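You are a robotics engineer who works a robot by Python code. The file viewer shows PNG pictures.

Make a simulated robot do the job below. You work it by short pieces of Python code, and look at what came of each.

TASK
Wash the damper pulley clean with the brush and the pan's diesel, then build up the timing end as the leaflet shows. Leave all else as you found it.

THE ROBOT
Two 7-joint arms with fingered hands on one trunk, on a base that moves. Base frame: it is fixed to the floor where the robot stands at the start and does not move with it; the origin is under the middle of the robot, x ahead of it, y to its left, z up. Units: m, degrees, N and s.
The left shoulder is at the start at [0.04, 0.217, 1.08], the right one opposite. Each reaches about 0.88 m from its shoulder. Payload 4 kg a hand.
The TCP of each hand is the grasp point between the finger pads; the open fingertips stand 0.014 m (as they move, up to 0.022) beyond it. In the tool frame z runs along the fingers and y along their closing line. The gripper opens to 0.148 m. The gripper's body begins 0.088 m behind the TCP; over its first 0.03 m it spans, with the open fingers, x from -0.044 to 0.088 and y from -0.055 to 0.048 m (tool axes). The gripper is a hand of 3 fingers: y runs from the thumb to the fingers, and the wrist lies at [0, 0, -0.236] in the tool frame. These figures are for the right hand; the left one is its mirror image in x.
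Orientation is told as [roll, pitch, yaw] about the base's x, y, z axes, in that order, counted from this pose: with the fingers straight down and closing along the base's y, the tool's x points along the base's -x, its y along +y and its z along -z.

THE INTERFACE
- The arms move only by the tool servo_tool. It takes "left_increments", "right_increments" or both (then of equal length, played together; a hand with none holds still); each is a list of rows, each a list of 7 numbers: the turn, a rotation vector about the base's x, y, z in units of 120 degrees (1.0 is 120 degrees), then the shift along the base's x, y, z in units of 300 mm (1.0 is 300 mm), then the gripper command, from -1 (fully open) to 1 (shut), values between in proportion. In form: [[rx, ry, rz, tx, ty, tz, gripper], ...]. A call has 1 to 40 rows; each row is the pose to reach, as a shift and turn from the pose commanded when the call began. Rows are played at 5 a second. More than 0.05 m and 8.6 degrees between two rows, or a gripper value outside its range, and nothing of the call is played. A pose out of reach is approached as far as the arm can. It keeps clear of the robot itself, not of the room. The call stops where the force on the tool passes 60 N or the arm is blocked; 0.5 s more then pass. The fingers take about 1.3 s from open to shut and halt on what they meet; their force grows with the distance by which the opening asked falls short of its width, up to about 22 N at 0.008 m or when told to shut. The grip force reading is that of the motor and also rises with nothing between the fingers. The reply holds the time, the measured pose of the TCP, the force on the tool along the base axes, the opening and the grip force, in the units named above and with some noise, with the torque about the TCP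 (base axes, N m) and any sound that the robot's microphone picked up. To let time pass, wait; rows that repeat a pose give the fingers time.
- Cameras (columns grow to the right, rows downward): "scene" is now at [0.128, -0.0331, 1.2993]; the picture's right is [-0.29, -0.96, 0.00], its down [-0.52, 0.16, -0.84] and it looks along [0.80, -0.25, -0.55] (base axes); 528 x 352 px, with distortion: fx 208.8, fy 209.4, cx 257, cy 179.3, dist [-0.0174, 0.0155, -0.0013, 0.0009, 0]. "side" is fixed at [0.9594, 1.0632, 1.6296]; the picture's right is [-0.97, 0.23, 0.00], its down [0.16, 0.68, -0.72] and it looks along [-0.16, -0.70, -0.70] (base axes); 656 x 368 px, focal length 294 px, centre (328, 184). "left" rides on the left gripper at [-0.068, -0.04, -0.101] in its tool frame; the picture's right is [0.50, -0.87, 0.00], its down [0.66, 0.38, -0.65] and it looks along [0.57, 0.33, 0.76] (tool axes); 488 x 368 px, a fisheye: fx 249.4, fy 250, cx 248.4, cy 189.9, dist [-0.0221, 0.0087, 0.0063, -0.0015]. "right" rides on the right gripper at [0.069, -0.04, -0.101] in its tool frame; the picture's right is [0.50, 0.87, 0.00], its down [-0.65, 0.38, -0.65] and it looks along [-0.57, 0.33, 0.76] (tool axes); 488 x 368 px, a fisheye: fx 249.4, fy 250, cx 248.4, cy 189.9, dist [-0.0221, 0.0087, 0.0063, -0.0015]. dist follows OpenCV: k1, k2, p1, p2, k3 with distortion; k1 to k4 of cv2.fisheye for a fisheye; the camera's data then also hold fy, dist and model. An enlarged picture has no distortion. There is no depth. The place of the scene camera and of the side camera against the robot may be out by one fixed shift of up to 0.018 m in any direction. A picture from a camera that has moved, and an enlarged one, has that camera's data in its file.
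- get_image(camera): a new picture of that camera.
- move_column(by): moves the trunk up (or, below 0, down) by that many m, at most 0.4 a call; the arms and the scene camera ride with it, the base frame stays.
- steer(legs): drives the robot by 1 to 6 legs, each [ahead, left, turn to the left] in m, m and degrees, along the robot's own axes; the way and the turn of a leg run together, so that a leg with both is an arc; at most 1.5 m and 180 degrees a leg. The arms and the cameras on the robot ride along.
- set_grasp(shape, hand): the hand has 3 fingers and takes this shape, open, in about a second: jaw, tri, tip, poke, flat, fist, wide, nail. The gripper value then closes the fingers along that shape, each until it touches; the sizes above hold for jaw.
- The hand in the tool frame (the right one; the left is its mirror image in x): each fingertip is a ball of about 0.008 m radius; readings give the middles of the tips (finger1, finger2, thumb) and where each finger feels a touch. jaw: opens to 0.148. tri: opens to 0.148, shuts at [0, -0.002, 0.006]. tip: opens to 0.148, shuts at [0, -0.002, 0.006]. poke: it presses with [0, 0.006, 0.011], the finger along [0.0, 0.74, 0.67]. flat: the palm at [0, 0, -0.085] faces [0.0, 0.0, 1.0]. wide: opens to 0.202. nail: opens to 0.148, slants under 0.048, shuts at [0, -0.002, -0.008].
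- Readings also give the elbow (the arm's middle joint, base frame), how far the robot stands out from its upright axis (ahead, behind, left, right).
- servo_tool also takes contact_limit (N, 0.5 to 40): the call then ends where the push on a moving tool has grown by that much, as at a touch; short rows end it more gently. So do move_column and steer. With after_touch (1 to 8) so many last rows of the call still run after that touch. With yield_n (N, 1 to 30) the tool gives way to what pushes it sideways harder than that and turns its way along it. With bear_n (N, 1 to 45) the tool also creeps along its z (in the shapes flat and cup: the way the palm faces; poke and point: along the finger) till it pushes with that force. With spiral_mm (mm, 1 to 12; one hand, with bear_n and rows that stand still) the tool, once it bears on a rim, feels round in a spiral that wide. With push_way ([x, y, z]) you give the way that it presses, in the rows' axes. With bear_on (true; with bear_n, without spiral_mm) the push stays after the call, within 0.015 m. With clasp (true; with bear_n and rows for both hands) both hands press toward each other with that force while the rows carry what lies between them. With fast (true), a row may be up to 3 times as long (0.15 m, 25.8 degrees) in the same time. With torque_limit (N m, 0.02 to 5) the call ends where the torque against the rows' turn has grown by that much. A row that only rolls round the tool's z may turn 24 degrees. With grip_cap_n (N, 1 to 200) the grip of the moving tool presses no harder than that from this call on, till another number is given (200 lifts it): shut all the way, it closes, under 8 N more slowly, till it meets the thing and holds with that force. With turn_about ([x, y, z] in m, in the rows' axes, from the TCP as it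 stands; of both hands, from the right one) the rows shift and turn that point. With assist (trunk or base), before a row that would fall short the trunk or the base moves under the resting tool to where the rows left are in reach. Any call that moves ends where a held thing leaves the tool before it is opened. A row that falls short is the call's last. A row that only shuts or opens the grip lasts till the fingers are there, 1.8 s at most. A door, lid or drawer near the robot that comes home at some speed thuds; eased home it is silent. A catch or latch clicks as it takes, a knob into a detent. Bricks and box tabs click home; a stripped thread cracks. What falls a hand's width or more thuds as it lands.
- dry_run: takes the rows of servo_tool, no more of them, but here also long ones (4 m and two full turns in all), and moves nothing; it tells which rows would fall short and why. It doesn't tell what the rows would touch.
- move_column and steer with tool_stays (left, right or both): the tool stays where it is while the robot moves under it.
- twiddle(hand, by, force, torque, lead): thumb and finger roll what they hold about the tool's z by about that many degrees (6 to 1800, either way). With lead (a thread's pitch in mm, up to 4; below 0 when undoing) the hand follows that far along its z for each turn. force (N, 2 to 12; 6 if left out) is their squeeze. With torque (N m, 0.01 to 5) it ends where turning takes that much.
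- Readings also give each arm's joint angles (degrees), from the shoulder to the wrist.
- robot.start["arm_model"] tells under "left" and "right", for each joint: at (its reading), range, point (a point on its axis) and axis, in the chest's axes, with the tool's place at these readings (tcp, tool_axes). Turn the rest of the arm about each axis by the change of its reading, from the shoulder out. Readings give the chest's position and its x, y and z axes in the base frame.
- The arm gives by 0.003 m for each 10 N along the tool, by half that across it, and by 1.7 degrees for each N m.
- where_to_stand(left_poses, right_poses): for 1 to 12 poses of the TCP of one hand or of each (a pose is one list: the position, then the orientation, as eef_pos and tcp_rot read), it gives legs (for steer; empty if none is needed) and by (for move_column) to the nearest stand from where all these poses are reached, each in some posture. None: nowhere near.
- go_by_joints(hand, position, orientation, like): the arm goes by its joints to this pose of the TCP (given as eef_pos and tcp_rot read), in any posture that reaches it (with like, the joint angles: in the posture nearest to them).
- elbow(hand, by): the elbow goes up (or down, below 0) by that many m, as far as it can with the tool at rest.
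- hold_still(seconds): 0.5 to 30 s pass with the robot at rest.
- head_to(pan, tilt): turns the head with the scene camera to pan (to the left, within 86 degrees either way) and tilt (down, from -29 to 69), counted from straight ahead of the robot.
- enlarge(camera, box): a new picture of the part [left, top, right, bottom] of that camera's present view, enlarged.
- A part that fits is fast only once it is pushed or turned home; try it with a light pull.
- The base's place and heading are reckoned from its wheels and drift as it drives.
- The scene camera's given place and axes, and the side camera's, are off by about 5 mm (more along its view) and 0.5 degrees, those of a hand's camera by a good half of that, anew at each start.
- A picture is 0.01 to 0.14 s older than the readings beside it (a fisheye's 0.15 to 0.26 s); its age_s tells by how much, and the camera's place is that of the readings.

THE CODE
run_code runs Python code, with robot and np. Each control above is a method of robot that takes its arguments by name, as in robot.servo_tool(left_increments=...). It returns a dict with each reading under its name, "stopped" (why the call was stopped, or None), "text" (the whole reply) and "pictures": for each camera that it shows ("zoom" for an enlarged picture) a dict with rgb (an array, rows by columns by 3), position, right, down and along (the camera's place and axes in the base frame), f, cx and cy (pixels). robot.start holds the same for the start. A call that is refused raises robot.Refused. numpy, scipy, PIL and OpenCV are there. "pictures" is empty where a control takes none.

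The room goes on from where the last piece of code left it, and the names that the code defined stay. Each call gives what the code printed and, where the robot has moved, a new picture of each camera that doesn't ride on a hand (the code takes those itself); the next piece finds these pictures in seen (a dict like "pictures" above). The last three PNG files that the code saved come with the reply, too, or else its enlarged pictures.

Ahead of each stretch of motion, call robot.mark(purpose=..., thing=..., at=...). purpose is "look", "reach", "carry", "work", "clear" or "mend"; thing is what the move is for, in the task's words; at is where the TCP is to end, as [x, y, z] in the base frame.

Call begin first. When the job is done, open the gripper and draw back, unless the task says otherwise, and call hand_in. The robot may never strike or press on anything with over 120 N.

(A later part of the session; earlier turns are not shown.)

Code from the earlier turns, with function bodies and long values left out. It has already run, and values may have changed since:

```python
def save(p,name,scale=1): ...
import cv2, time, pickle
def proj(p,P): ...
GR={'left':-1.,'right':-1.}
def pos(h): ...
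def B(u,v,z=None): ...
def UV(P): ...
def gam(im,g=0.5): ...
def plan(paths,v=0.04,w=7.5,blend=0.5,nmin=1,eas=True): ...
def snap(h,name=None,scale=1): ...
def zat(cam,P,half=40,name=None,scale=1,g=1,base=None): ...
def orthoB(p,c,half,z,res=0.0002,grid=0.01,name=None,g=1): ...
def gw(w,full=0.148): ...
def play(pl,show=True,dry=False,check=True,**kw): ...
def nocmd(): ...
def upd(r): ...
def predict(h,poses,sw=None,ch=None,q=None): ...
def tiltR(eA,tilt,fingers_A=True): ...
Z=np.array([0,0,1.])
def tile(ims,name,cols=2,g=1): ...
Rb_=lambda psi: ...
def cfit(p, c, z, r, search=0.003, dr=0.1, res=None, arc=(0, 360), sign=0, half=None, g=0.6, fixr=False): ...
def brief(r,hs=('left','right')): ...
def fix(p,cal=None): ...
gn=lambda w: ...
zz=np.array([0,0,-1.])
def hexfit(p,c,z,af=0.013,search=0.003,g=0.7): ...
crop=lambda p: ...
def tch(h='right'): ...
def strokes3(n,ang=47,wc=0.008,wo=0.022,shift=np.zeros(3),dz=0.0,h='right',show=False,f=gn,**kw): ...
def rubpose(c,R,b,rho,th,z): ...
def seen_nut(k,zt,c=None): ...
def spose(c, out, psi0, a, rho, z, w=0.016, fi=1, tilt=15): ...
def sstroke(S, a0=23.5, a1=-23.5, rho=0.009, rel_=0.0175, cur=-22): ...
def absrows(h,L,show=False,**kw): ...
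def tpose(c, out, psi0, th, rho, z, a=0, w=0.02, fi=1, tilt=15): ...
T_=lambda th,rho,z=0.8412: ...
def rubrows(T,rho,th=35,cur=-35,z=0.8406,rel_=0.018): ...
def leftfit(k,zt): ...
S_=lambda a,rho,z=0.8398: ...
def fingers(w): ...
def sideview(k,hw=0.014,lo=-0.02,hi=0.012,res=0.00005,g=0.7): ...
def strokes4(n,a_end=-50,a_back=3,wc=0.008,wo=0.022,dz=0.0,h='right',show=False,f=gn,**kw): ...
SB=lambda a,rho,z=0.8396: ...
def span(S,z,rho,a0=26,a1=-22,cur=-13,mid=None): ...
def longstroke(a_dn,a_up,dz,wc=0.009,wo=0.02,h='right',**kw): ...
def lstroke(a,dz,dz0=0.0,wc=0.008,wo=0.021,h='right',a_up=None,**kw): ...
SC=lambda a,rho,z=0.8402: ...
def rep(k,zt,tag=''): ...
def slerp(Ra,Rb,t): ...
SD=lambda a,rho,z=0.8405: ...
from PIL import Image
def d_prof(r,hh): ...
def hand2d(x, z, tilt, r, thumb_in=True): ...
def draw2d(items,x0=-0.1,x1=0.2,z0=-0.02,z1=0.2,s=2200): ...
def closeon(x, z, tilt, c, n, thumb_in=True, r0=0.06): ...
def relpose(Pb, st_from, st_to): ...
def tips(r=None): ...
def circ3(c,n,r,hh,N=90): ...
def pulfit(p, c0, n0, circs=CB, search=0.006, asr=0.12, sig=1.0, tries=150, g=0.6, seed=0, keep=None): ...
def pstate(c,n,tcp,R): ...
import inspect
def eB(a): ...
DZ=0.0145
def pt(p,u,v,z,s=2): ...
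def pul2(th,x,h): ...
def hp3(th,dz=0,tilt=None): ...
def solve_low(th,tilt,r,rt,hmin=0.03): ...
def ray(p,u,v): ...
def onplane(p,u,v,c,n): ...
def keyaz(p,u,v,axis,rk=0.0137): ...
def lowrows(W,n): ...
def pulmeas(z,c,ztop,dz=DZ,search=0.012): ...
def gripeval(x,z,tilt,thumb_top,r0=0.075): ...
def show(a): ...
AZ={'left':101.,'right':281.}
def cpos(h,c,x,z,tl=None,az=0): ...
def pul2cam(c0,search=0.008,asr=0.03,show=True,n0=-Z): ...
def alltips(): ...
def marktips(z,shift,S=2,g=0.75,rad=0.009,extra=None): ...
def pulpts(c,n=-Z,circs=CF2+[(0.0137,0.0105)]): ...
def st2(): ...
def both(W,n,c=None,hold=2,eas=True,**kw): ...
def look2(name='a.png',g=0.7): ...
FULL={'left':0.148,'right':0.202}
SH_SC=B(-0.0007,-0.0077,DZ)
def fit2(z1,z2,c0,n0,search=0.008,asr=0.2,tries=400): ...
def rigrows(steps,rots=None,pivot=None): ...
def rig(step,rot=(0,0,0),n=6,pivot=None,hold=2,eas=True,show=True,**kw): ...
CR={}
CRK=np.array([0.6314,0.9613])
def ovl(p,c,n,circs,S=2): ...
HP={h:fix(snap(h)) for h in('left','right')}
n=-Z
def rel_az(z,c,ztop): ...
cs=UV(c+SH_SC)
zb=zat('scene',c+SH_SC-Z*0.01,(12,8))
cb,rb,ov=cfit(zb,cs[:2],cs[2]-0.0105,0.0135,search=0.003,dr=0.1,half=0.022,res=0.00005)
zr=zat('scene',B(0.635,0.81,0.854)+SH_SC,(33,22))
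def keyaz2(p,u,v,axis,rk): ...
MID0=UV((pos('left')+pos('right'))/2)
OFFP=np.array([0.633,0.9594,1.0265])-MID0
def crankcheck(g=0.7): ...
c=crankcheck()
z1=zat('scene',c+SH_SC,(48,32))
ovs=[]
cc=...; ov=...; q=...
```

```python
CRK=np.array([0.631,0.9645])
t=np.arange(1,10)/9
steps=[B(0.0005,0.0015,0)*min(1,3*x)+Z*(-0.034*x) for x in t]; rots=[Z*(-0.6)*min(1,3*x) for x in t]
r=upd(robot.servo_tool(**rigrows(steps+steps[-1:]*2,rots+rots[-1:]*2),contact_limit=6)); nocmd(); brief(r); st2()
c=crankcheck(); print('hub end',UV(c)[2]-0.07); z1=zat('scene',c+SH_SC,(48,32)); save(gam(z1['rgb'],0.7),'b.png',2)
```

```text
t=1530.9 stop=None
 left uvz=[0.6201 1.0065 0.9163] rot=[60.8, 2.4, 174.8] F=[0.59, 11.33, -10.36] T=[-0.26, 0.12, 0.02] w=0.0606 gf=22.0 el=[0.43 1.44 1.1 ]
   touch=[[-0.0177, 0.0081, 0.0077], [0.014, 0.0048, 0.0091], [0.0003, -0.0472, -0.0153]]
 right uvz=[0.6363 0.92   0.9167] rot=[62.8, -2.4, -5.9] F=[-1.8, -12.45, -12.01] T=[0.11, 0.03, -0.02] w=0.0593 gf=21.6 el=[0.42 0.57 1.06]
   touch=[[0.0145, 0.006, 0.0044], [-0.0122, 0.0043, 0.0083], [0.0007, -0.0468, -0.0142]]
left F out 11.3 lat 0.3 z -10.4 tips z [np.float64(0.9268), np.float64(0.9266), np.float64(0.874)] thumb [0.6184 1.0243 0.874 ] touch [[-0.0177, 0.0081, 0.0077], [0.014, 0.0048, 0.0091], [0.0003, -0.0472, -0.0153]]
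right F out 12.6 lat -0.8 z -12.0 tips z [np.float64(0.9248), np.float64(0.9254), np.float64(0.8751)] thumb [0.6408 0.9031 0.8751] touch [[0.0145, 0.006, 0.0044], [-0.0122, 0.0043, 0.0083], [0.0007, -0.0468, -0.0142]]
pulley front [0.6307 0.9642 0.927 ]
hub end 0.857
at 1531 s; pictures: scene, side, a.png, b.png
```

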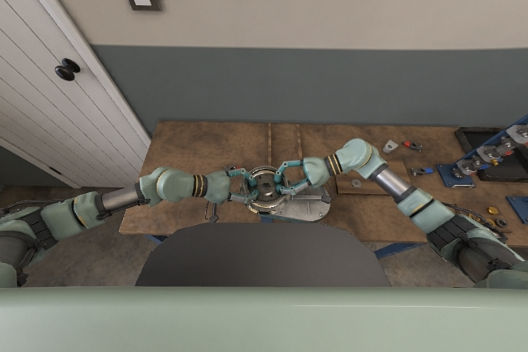

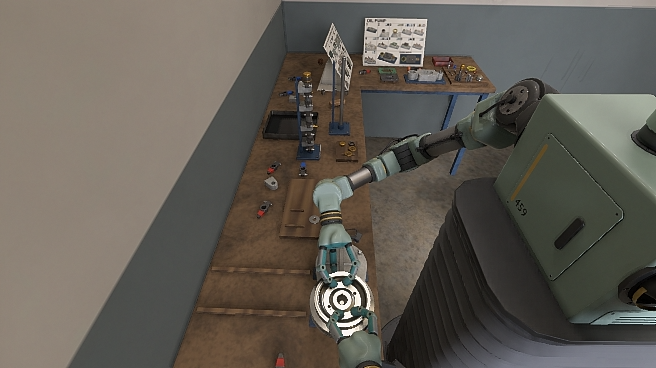

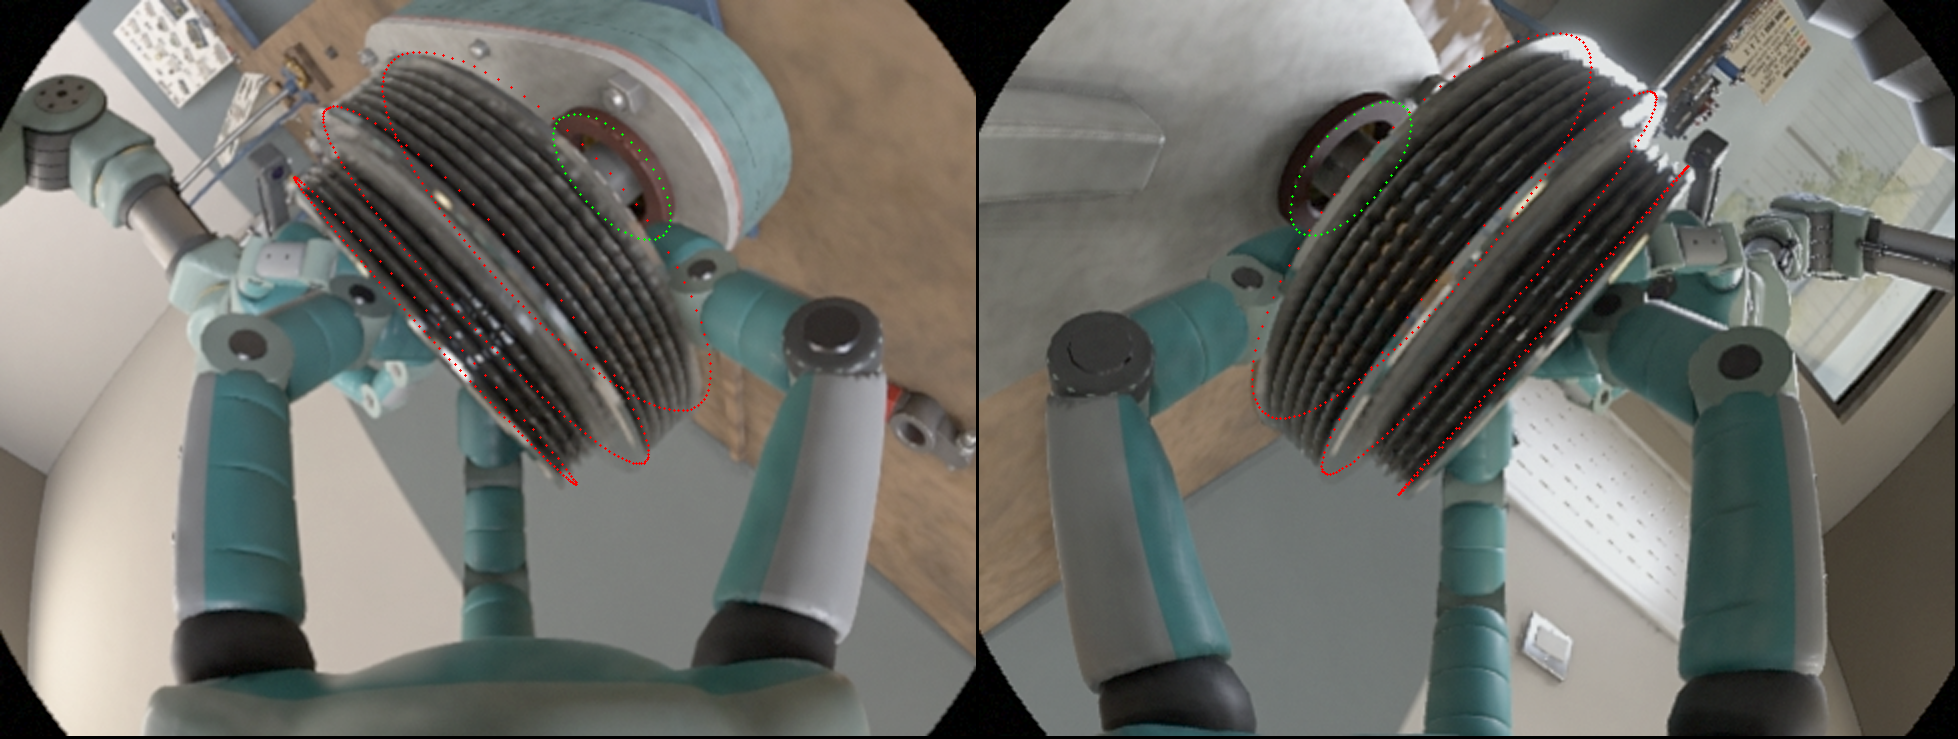

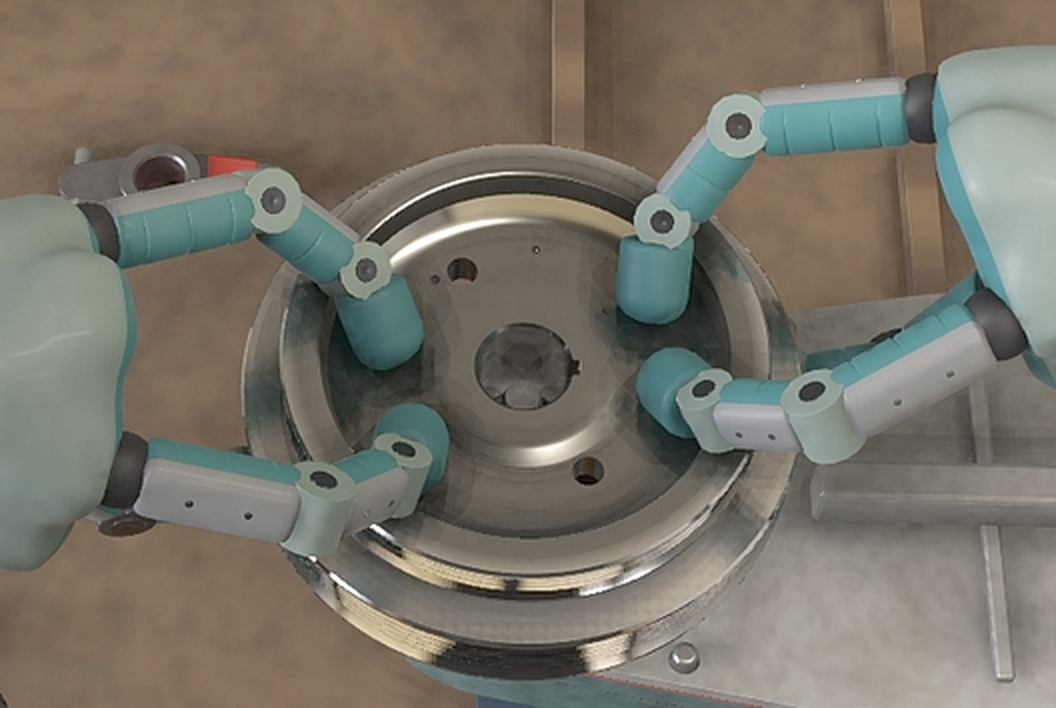

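```python
r=rig(Z*-0.028,n=8,hold=2,eas=False,contact_limit=7); st2()
c=crankcheck(); print('hub end',UV(c)[2]-0.07); z1=zat('scene',c+SH_SC,(48,32)); save(gam(z1['rgb'],0.7),'b.png',2)
```

```text
t=1533.1 stop=None
 left uvz=[0.619  1.0057 0.8872] rot=[60.8, 2.6, 174.8] F=[1.85, 10.12, -12.09] T=[-0.25, 0.05, 0.05] w=0.0603 gf=22.0 el=[0.42 1.43 1.09]
   touch=[[-0.0174, 0.0081, 0.0054], [0.0144, 0.0053, 0.0084], [-0.0006, -0.0474, -0.0149]]
 right uvz=[0.638  0.9199 0.8885] rot=[62.9, -2.5, -5.8] F=[-1.68, -12.25, -10.88] T=[0.19, -0.01, -0.01] w=0.0592 gf=22.1 el=[0.42 0.58 1.05]
   touch=[[0.0144, 0.006, 0.006], [-0.012, 0.0042, 0.008], [0.0005, -0.0464, -0.0168]]
left F out 10.2 lat -1.1 z -12.1 tips z [np.float64(0.8977), np.float64(0.8976), np.float64(0.8449)] thumb [0.6175 1.0235 0.8449] touch [[-0.0174, 0.0081, 0.0054], [0.0144, 0.0053, 0.0084], [-0.0006, -0.0474, -0.0149]]
right F out 12.3 lat -0.7 z -10.9 tips z [np.float64(0.8987), np.float64(0.8984), np.float64(0.8468)] thumb [0.6426 0.9032 0.8468] touch [[0.0144, 0.006, 0.006], [-0.012, 0.0042, 0.008], [0.0005, -0.0464, -0.0168]]
pulley front [0.631  0.9637 0.8983]
hub end 0.8283499999999999
at 1533 s; pictures: scene, side, a.png, b.png
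```

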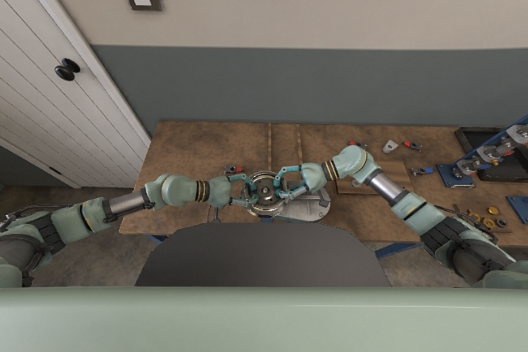

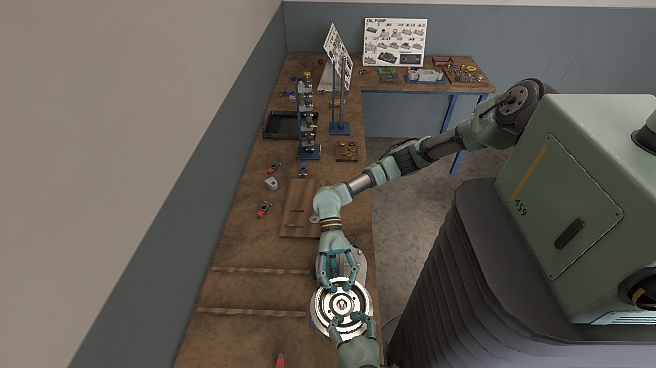

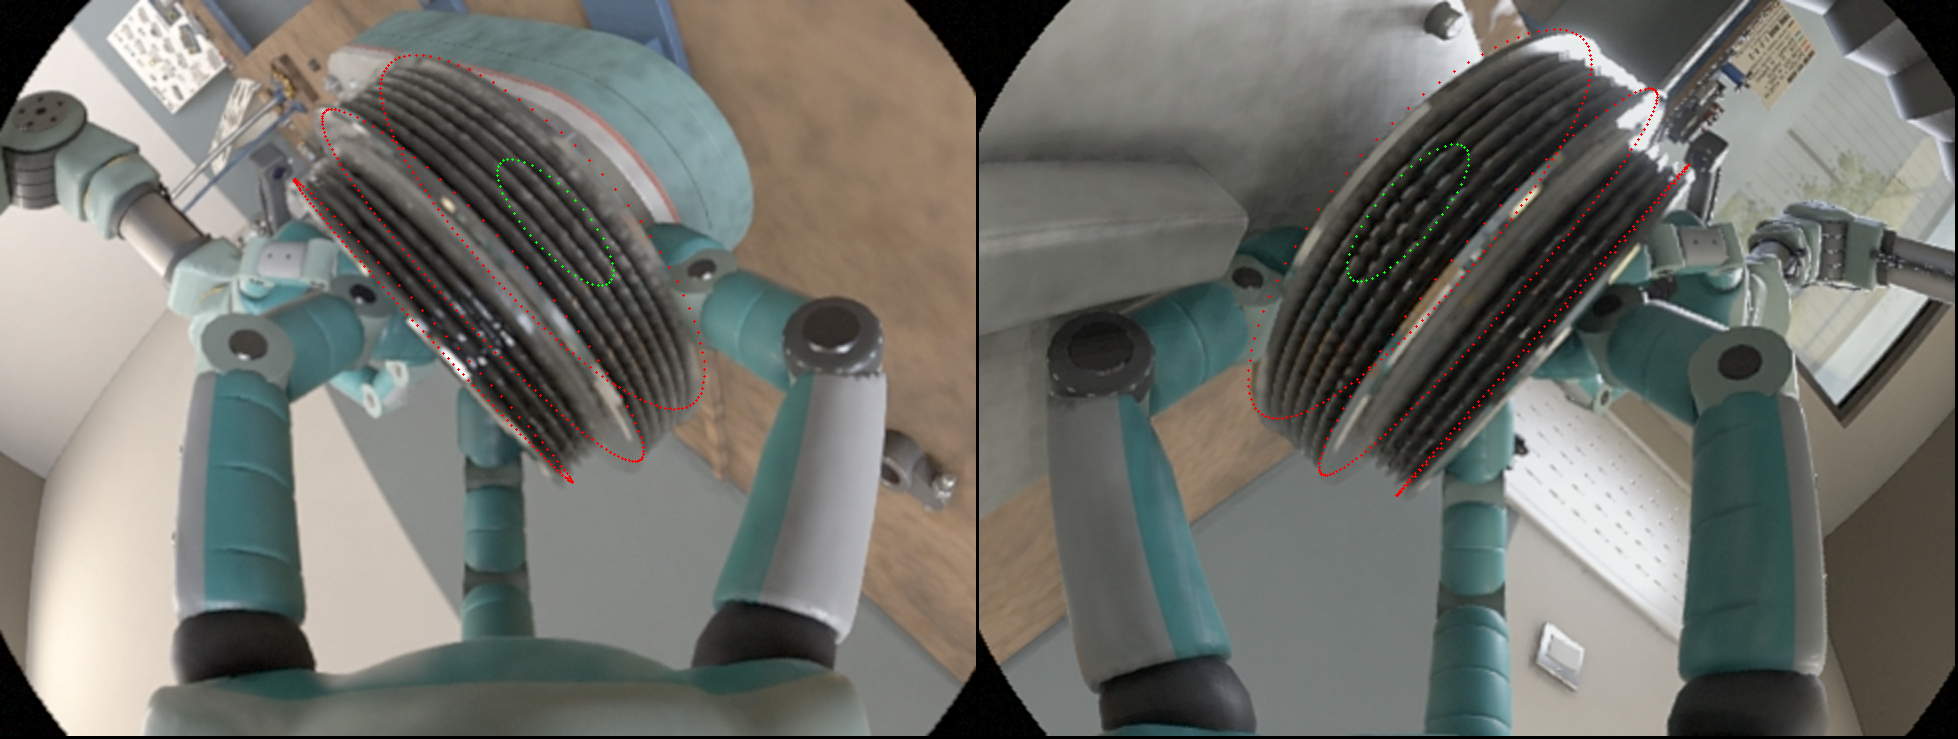

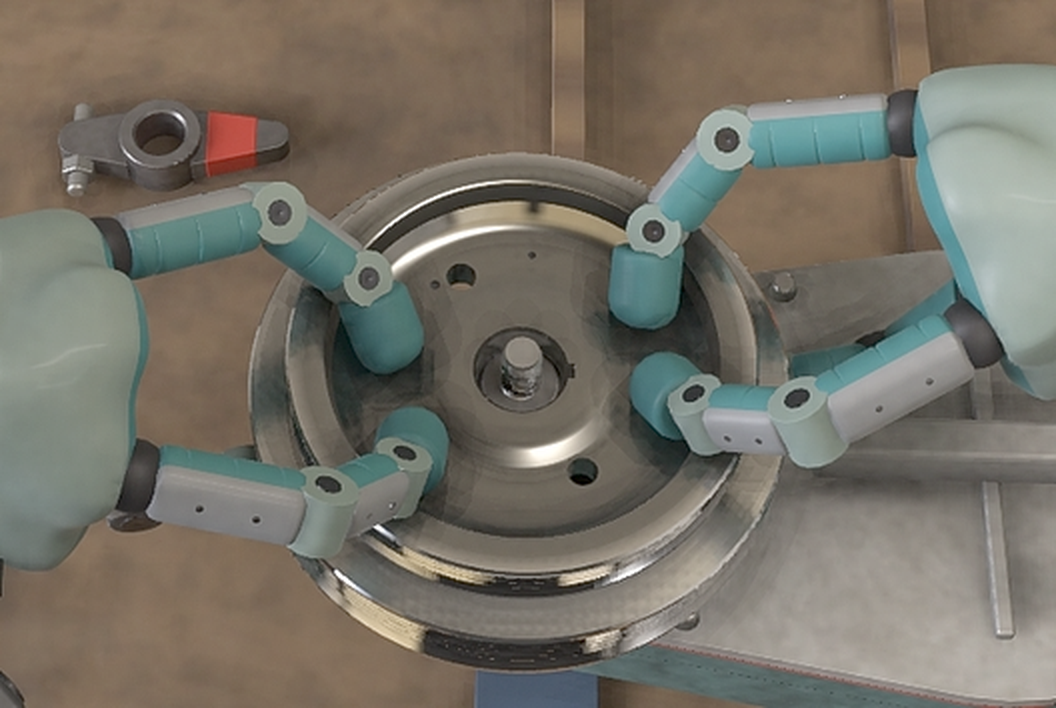

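```python
robot.mark(purpose='clear',thing='damper pulley',at=[float(x) for x in pos('right')+0.04*eB(281)+Z*0.01])
prof=[(0.000,0.000,0.060),(0.001,0.001,0.064),(0.003,0.002,0.068),(0.006,0.0035,0.072),(0.010,0.0045,0.076),(0.015,0.005,0.078),(0.020,0.005,0.078),(0.025,0.0045,0.078),(0.029,0.004,0.078),(0.033,0.0035,0.078),(0.037,0.003,0.078),(0.041,0.004,0.078),(0.043,0.006,0.078),(0.043,0.006,0.078),(0.043,0.006,0.078)]
a={h+'_increments':[[0,0,0]+list((x*eB(AZ[h])+Z*z)/0.3)+[gw(w_,FULL[h])] for x,z,w_ in prof] for h in('left','right')}
r=upd(robot.servo_tool(**a)); nocmd(); brief(r); st2()
for h in('left','right'): GR[h]=gw(0.078,FULL[h])
print([l for l in r['text'].split('\n') if ':' not in l or 'sound' in l or 'hear' in l])
look2(); z1=zat('scene',B(*CRK,0.885)+SH_SC,(36,24)); save(gam(z1['rgb'],0.7),'b.png',2)
```

```text
t=1536.3 stop=None
 left uvz=[0.6133 1.0457 0.899 ] rot=[61.0, 2.9, 174.6] F=[-0.16, -0.18, 0.03] T=[0.03, 0.0, 0.01] w=0.0771 gf=0.0 el=[0.41 1.46 1.11]
 right uvz=[0.6441 0.8845 0.8991] rot=[63.1, -2.8, -5.6] F=[-0.29, 0.15, -0.04] T=[-0.02, 0.0, -0.02] w=0.0778 gf=0.1 el=[0.42 0.56 1.06]
left F out -0.2 lat 0.1 z 0.0 tips z [np.float64(0.9149), np.float64(0.9187), np.float64(0.8546)] thumb [0.613  1.0637 0.8546] touch None
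right F out -0.1 lat -0.3 z -0.0 tips z [np.float64(0.9151), np.float64(0.919), np.float64(0.8551)] thumb [0.6487 0.8686 0.8551] touch None
[]
at 1536 s; pictures: scene, side, a.png, b.png
```

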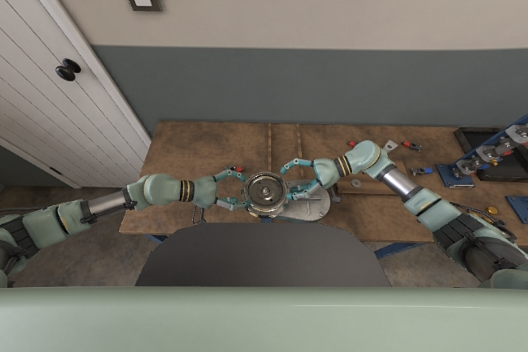

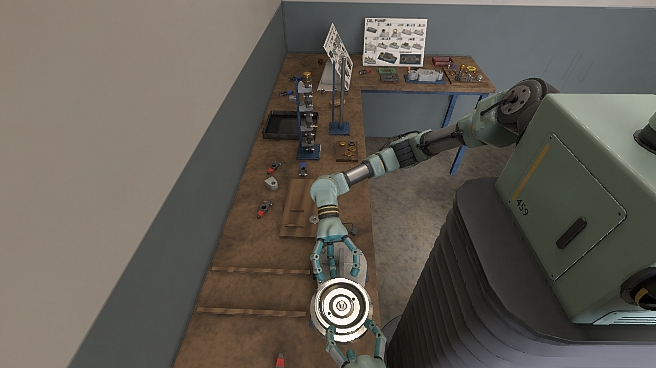

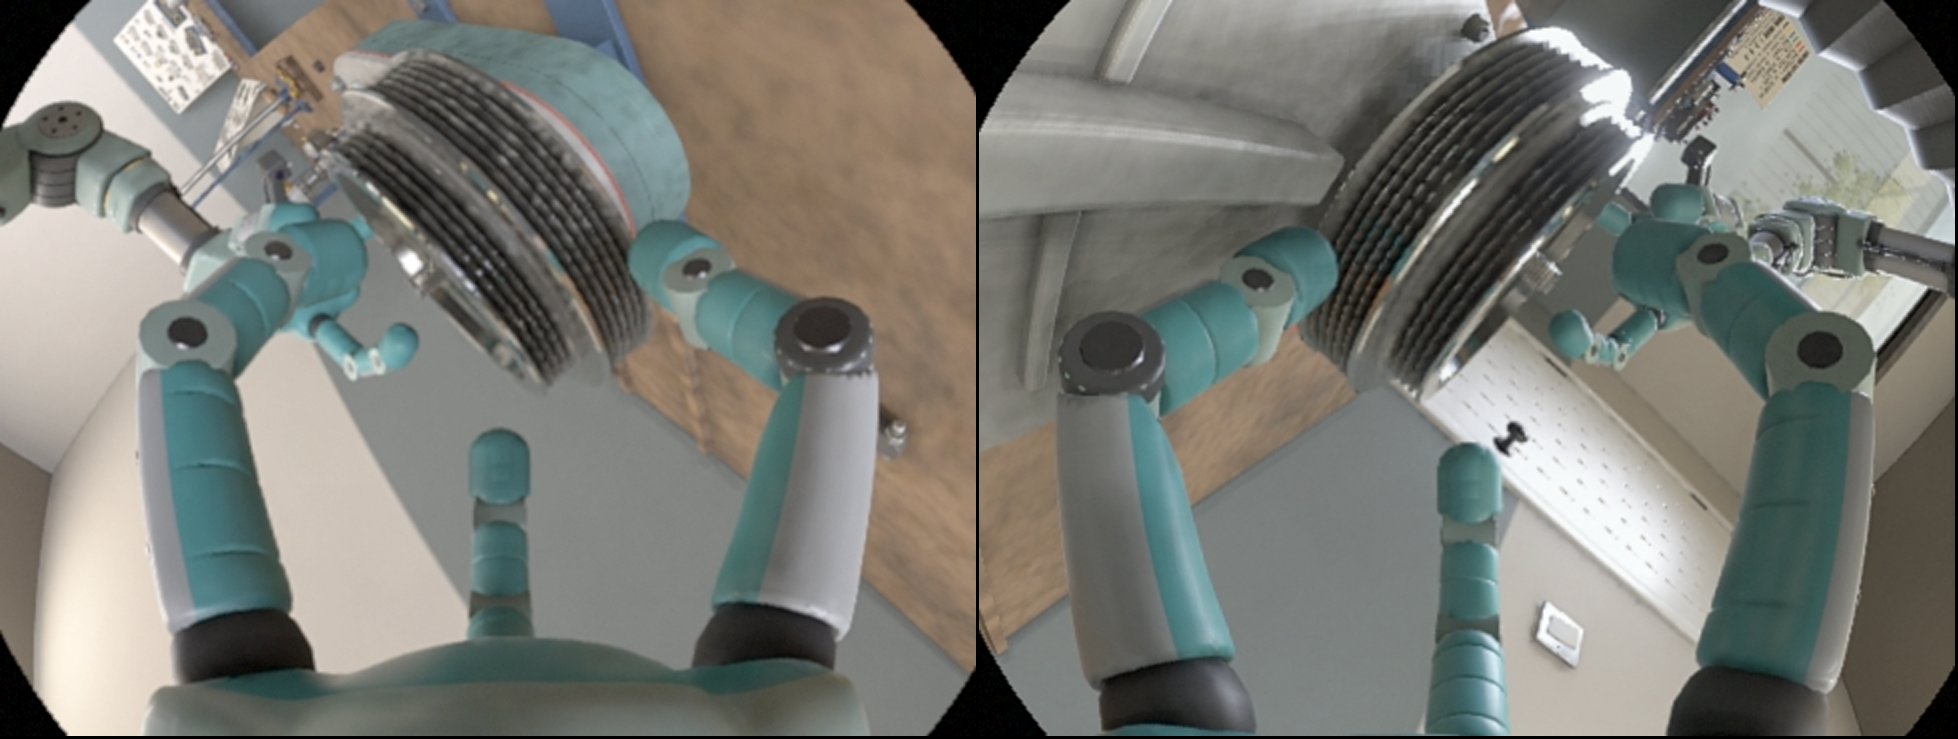

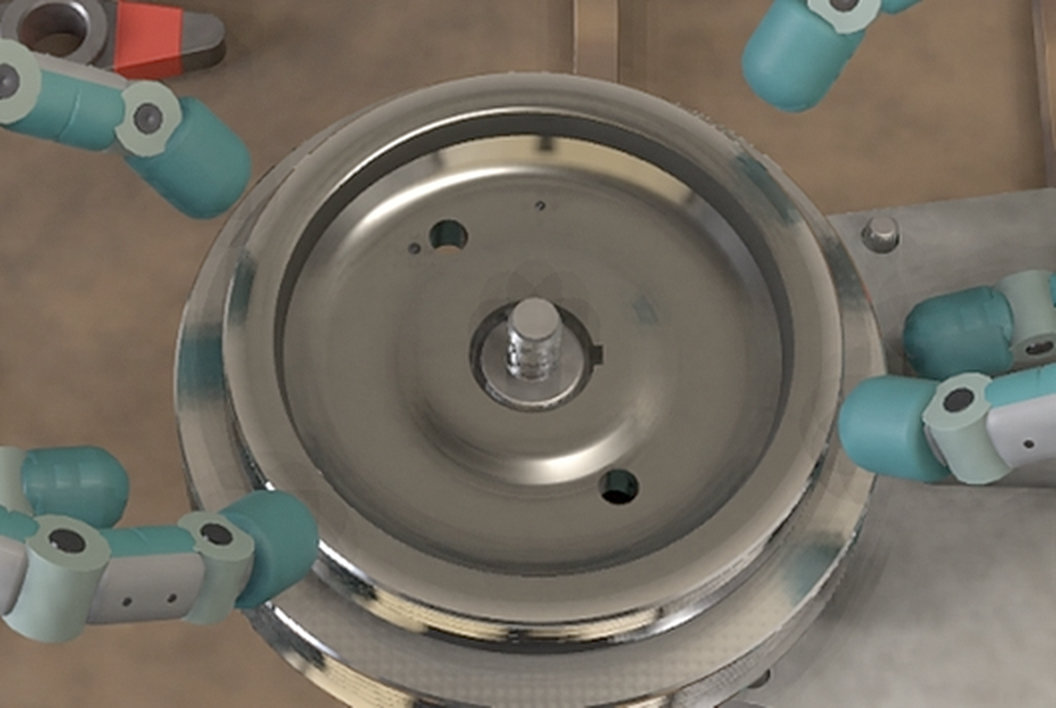

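```python
zb=zat('scene',B(*CRK,0.885)+SH_SC,(9,6)); zs2=zat('side',B(0.619,0.972,0.885+DZ),(16,9))
cs=UV(B(*CRK,0.882)+SH_SC)
cb,rb,ov=cfit(zb,cs[:2],cs[2],0.0138,search=0.003,dr=0.05,half=0.02,res=0.00005); c2,r2,ov2=cfit(zb,cb,cs[2],0.011,search=0.0015,dr=0.08,half=0.02,res=0.00005,arc=(60,300)); c3,r3,ov3=cfit(zb,cb,0.9045+DZ,0.0049,search=0.003,dr=0.1,half=0.02,res=0.00005)
print(cb,rb,c2,r2,c3,r3,UV(zb['position']))
tile([ov,ov2],'a.png'); save(gam(zs2['rgb'],1.3),'b.png',1.5)
import glob; print([f for f in glob.glob('*.png') if 'leaf' in f or 'lf' in f or 'step' in f][:40])
```

```text
[0.6305 0.957 ] 0.01387591967269269 [0.6295 0.9569] 0.01125437868484543 [0.6281 0.9571] 0.004914587937193186 [0.329  0.9852 1.4986]
['leaflet.png']
at 1536 s; pictures: a.png, b.png
```

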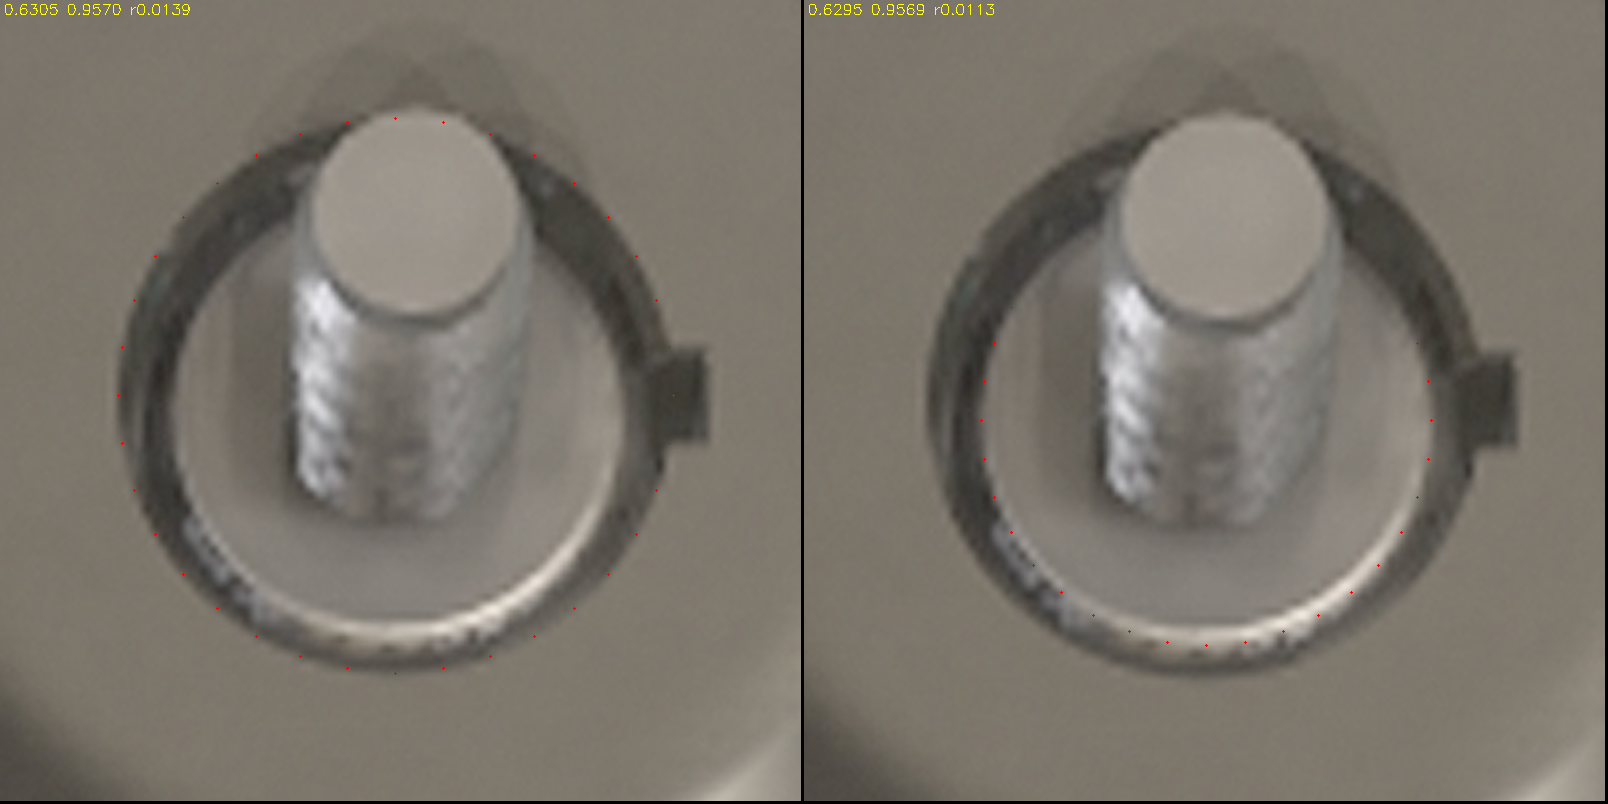

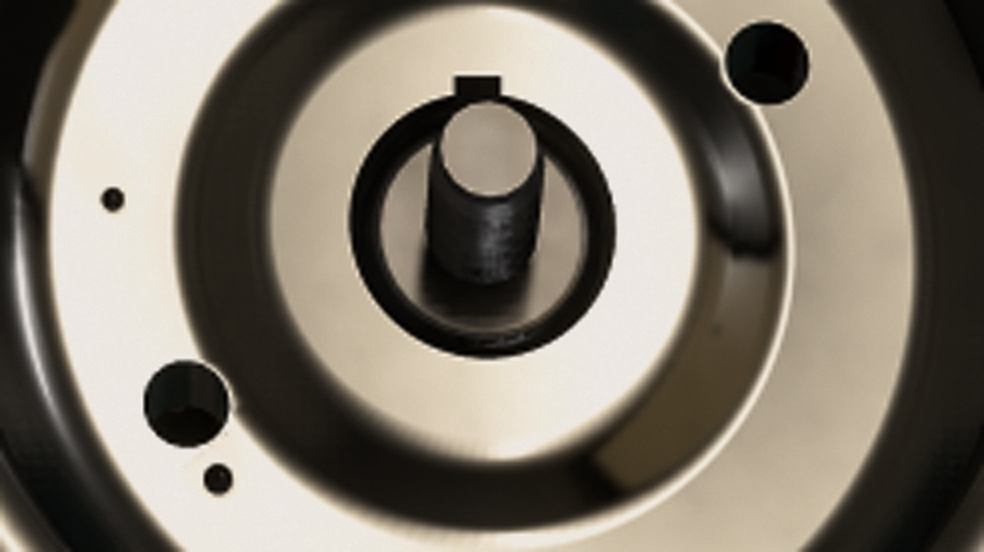

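View leaflet.png

```text
The path leaflet.png is not an absolute path, it should start with `/`. Maybe you meant /leaflet.png?
```

```python
import os; print(os.getcwd(), sorted(glob.glob('*.png')))
save(np.array(Image.open('leaflet.png').convert('RGB')),'a.png')
```

```text
/workdir/runs/start0 ['a.png', 'a1.png', 'a2.png', 'a3.png', 'b.png', 'b1.png', 'b2.png', 'b3.png', 'c.png', 'leaflet.png', 'left.png', 'right.png']
at 1536 s; pictures: none, as the robot has not moved
```

View /workdir/runs/start0/leaflet.png

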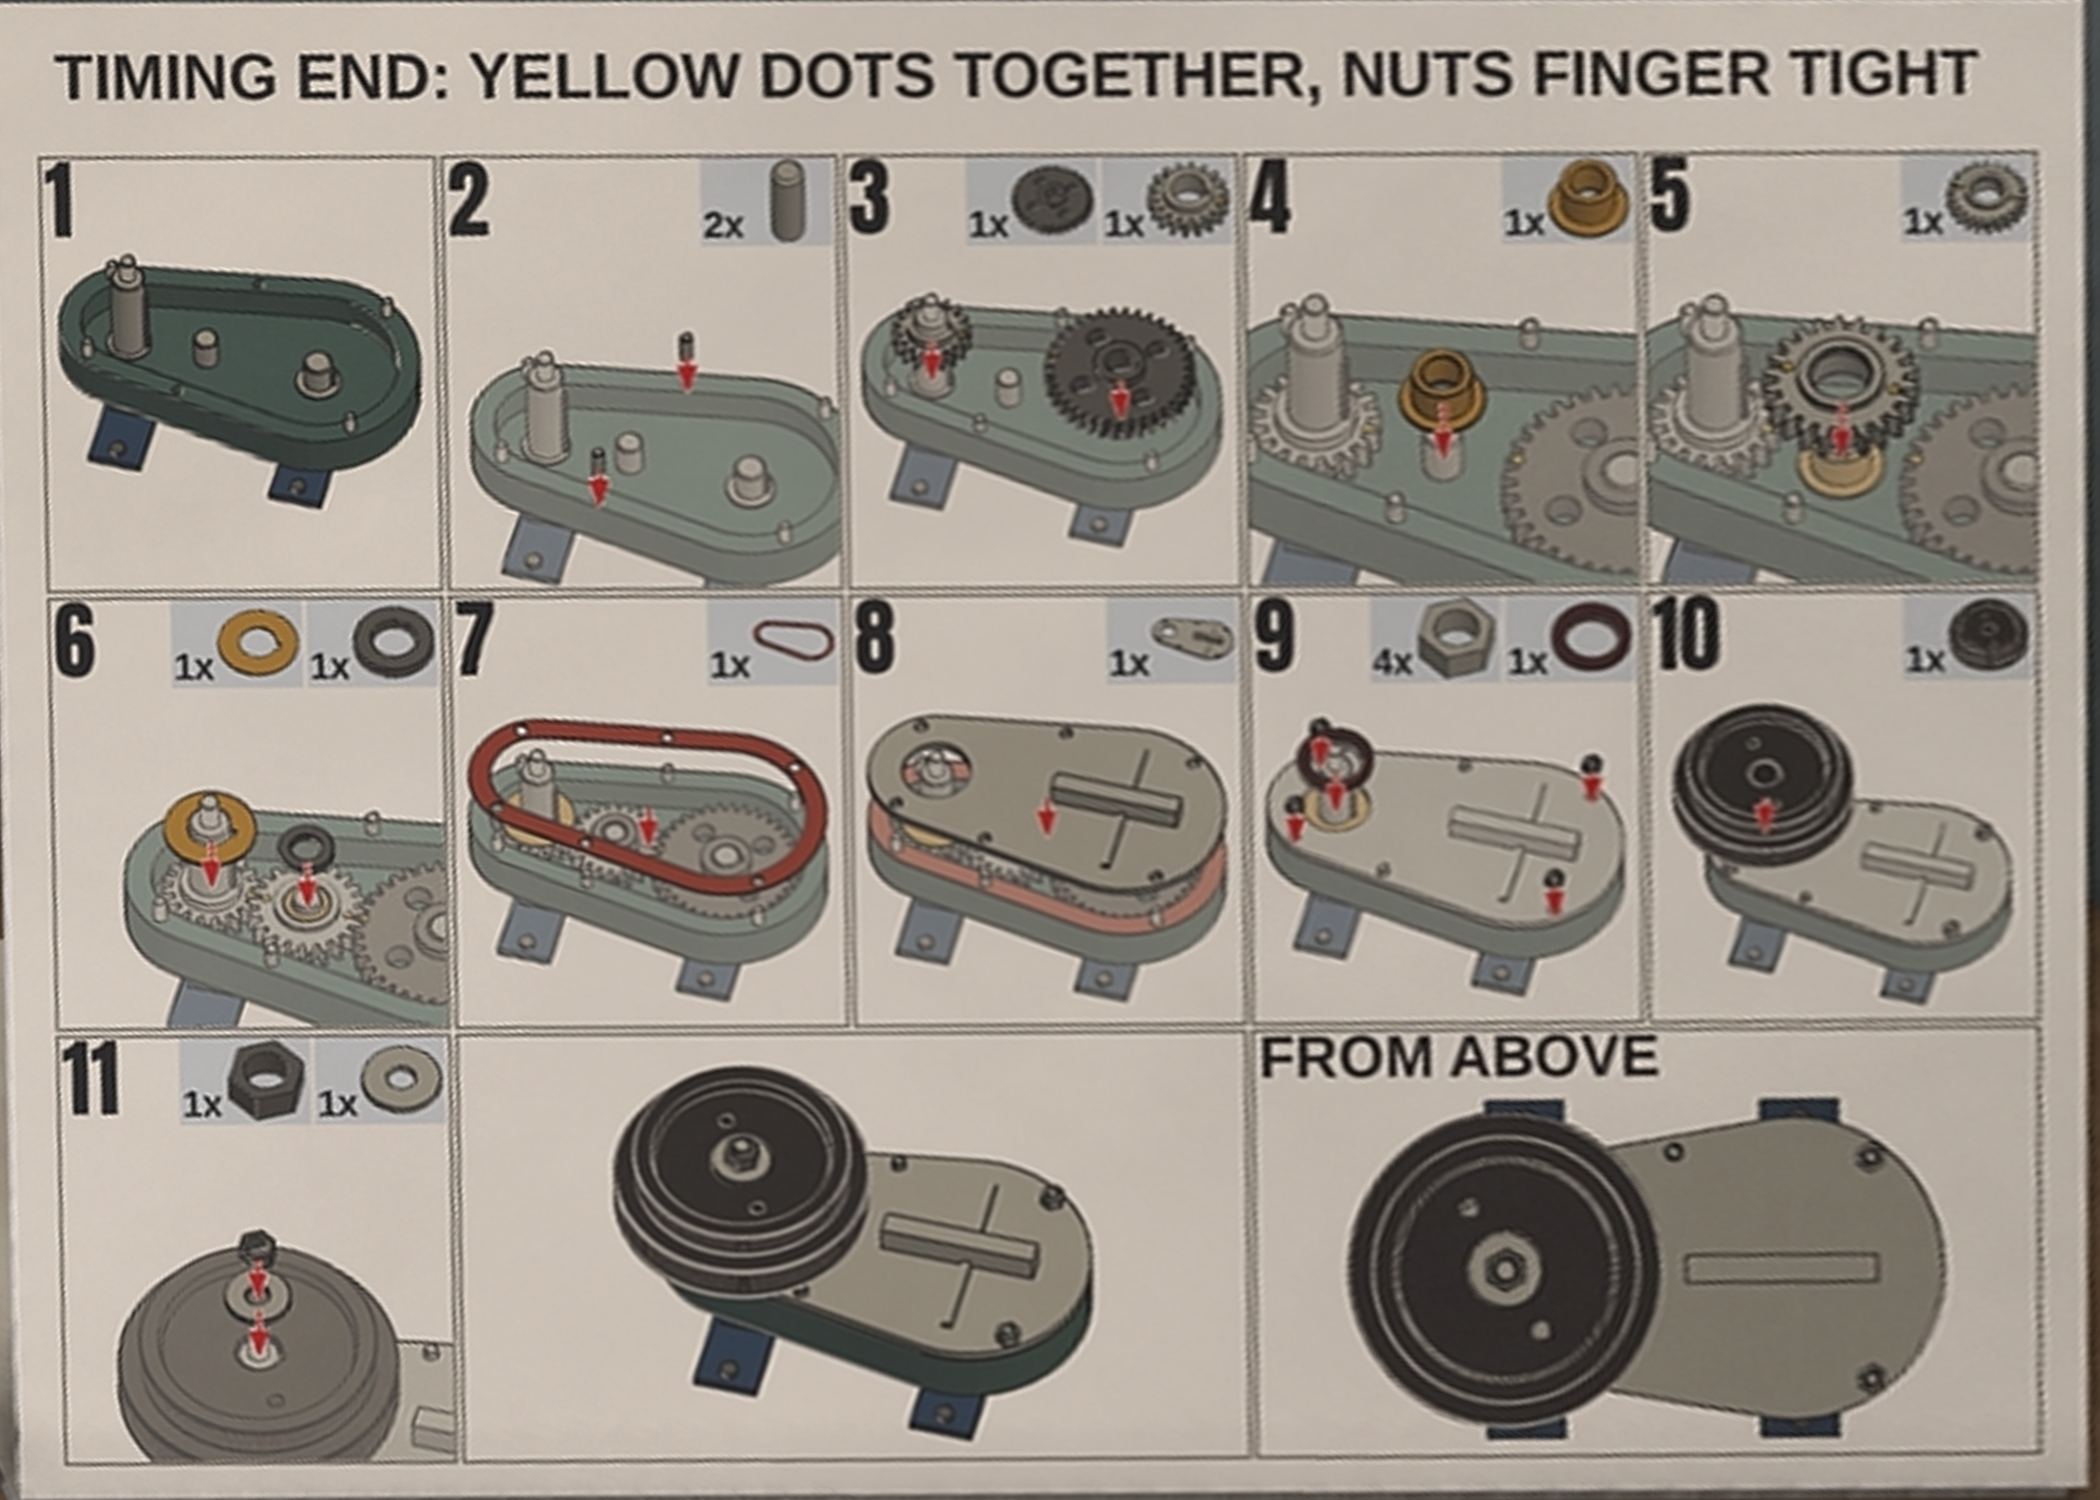

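```python
zw=zat('scene',B(0.715,0.61,0.78)+SH_SC,(18,12)); zn=zat('scene',B(0.575,0.408,0.771)+SH_SC,(18,12))
zw2=zat('side',B(0.711,0.615,0.78+DZ),(24,14)); 
tile([gam(zw['rgb'],0.8),gam(zn['rgb'],0.8),gam(zw2['rgb'],0.8)],'a.png')
cw,rw,ov=cfit(zw,(0.715,0.603),0.780+DZ,0.019,search=0.012,dr=0.08); print(cw-UV(SH_SC)[:2],rw)
cn,an,ov2=hexfit(zn,(0.572,0.402),0.771+DZ,af=0.019,search=0.012); print(cn-UV(SH_SC)[:2],an); tile([ov,ov2],'b.png')
```

```text
[0.7142 0.6086] 0.018800848410142765
[0.5678 0.4154] 2.783759727945948
at 1536 s; pictures: a.png, b.png
```

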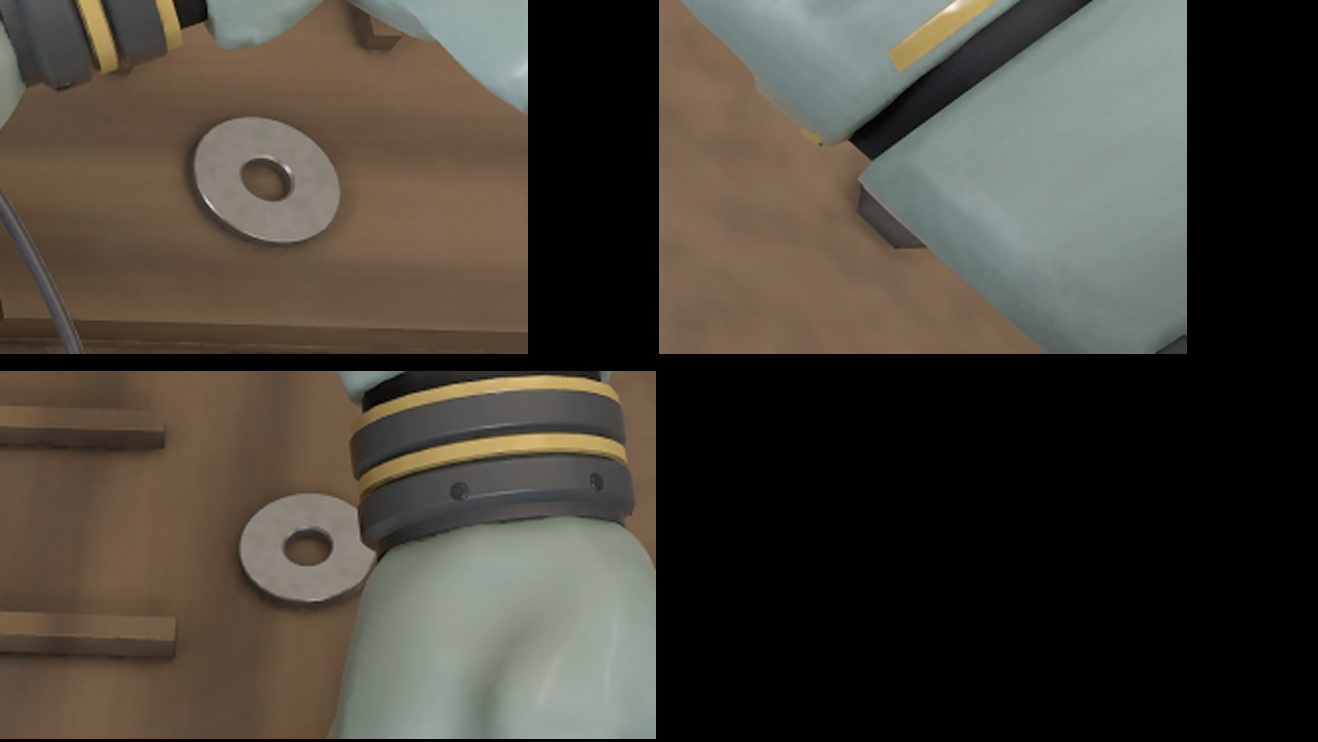

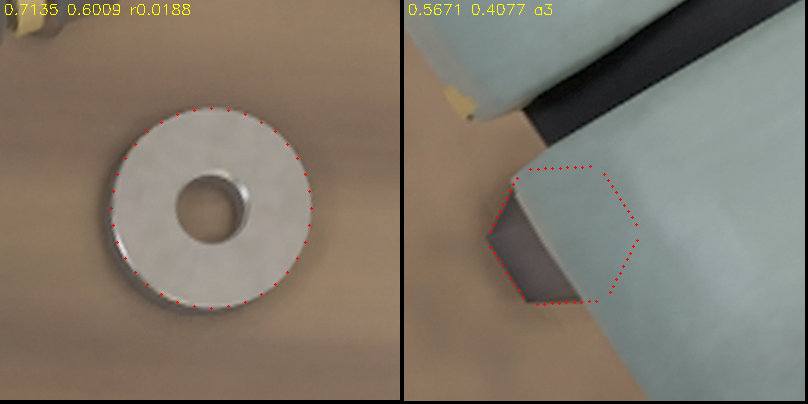

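```python
WSH=np.array([0.7142,0.6086])
pL=[(B(0.614,1.048,0.945),tiltR(eB(98),50,False),gw(0.07)),(B(0.628,0.99,0.96),tiltR(eB(80),15,False),gw(0.06)),(B(*CRK,0.93),Rb_(152),gw(0.056)),(B(*CRK,0.908),Rb_(152),gw(0.056))]
pR=[(B(0.648,0.872,0.95),tiltR(eB(281),52,False),gw(0.07,0.202)),(B(0.69,0.72,0.94),tiltR(eB(290),18,False),gw(0.06,0.202)),(B(*WSH,0.87),Rb_(30),gw(0.06,0.202)),(B(*WSH,0.825),Rb_(30),gw(0.06,0.202))]
predict('left',[x[:2] for x in pL]); predict('right',[x[:2] for x in pR]+[(B(*WSH,0.778),Rb_(30)),(B(*CRK,0.93),Rb_(60)),(B(*CRK,0.89),Rb_(60)),(B(0.57,0.412,0.764),Rb_(30))])
pl=plan({'left':pL,'right':pR},v=0.035,w=7); play(pl,dry=True)
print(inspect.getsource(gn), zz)
```

```text
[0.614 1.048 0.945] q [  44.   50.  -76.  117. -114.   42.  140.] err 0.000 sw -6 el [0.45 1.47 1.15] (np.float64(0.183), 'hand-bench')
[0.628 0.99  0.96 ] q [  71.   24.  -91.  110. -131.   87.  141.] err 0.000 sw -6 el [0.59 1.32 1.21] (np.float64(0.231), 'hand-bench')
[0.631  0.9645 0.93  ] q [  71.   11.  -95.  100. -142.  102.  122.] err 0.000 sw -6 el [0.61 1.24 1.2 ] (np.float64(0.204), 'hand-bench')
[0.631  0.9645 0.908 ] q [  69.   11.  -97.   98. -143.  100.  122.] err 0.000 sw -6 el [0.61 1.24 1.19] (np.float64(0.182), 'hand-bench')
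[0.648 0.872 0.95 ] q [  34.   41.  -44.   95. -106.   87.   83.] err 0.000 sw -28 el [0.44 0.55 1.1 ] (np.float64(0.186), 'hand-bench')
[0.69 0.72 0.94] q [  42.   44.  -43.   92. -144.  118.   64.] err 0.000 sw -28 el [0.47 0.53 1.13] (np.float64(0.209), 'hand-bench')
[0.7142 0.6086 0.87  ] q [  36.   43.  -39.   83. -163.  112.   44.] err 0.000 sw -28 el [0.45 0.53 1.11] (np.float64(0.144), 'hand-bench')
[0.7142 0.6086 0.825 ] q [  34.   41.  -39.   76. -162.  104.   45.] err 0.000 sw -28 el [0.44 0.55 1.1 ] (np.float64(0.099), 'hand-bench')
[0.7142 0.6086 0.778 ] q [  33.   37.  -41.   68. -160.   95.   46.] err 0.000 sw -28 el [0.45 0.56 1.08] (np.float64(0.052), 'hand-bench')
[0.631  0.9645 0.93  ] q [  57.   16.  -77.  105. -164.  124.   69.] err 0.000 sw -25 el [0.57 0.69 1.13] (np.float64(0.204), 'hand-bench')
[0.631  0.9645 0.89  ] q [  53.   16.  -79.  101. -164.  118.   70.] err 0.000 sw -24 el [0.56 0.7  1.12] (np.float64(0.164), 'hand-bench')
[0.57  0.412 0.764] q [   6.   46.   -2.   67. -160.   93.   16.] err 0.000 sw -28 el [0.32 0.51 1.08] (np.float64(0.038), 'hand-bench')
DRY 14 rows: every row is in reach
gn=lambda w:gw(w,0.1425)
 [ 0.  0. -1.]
at 1536 s; pictures: scene, side
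```

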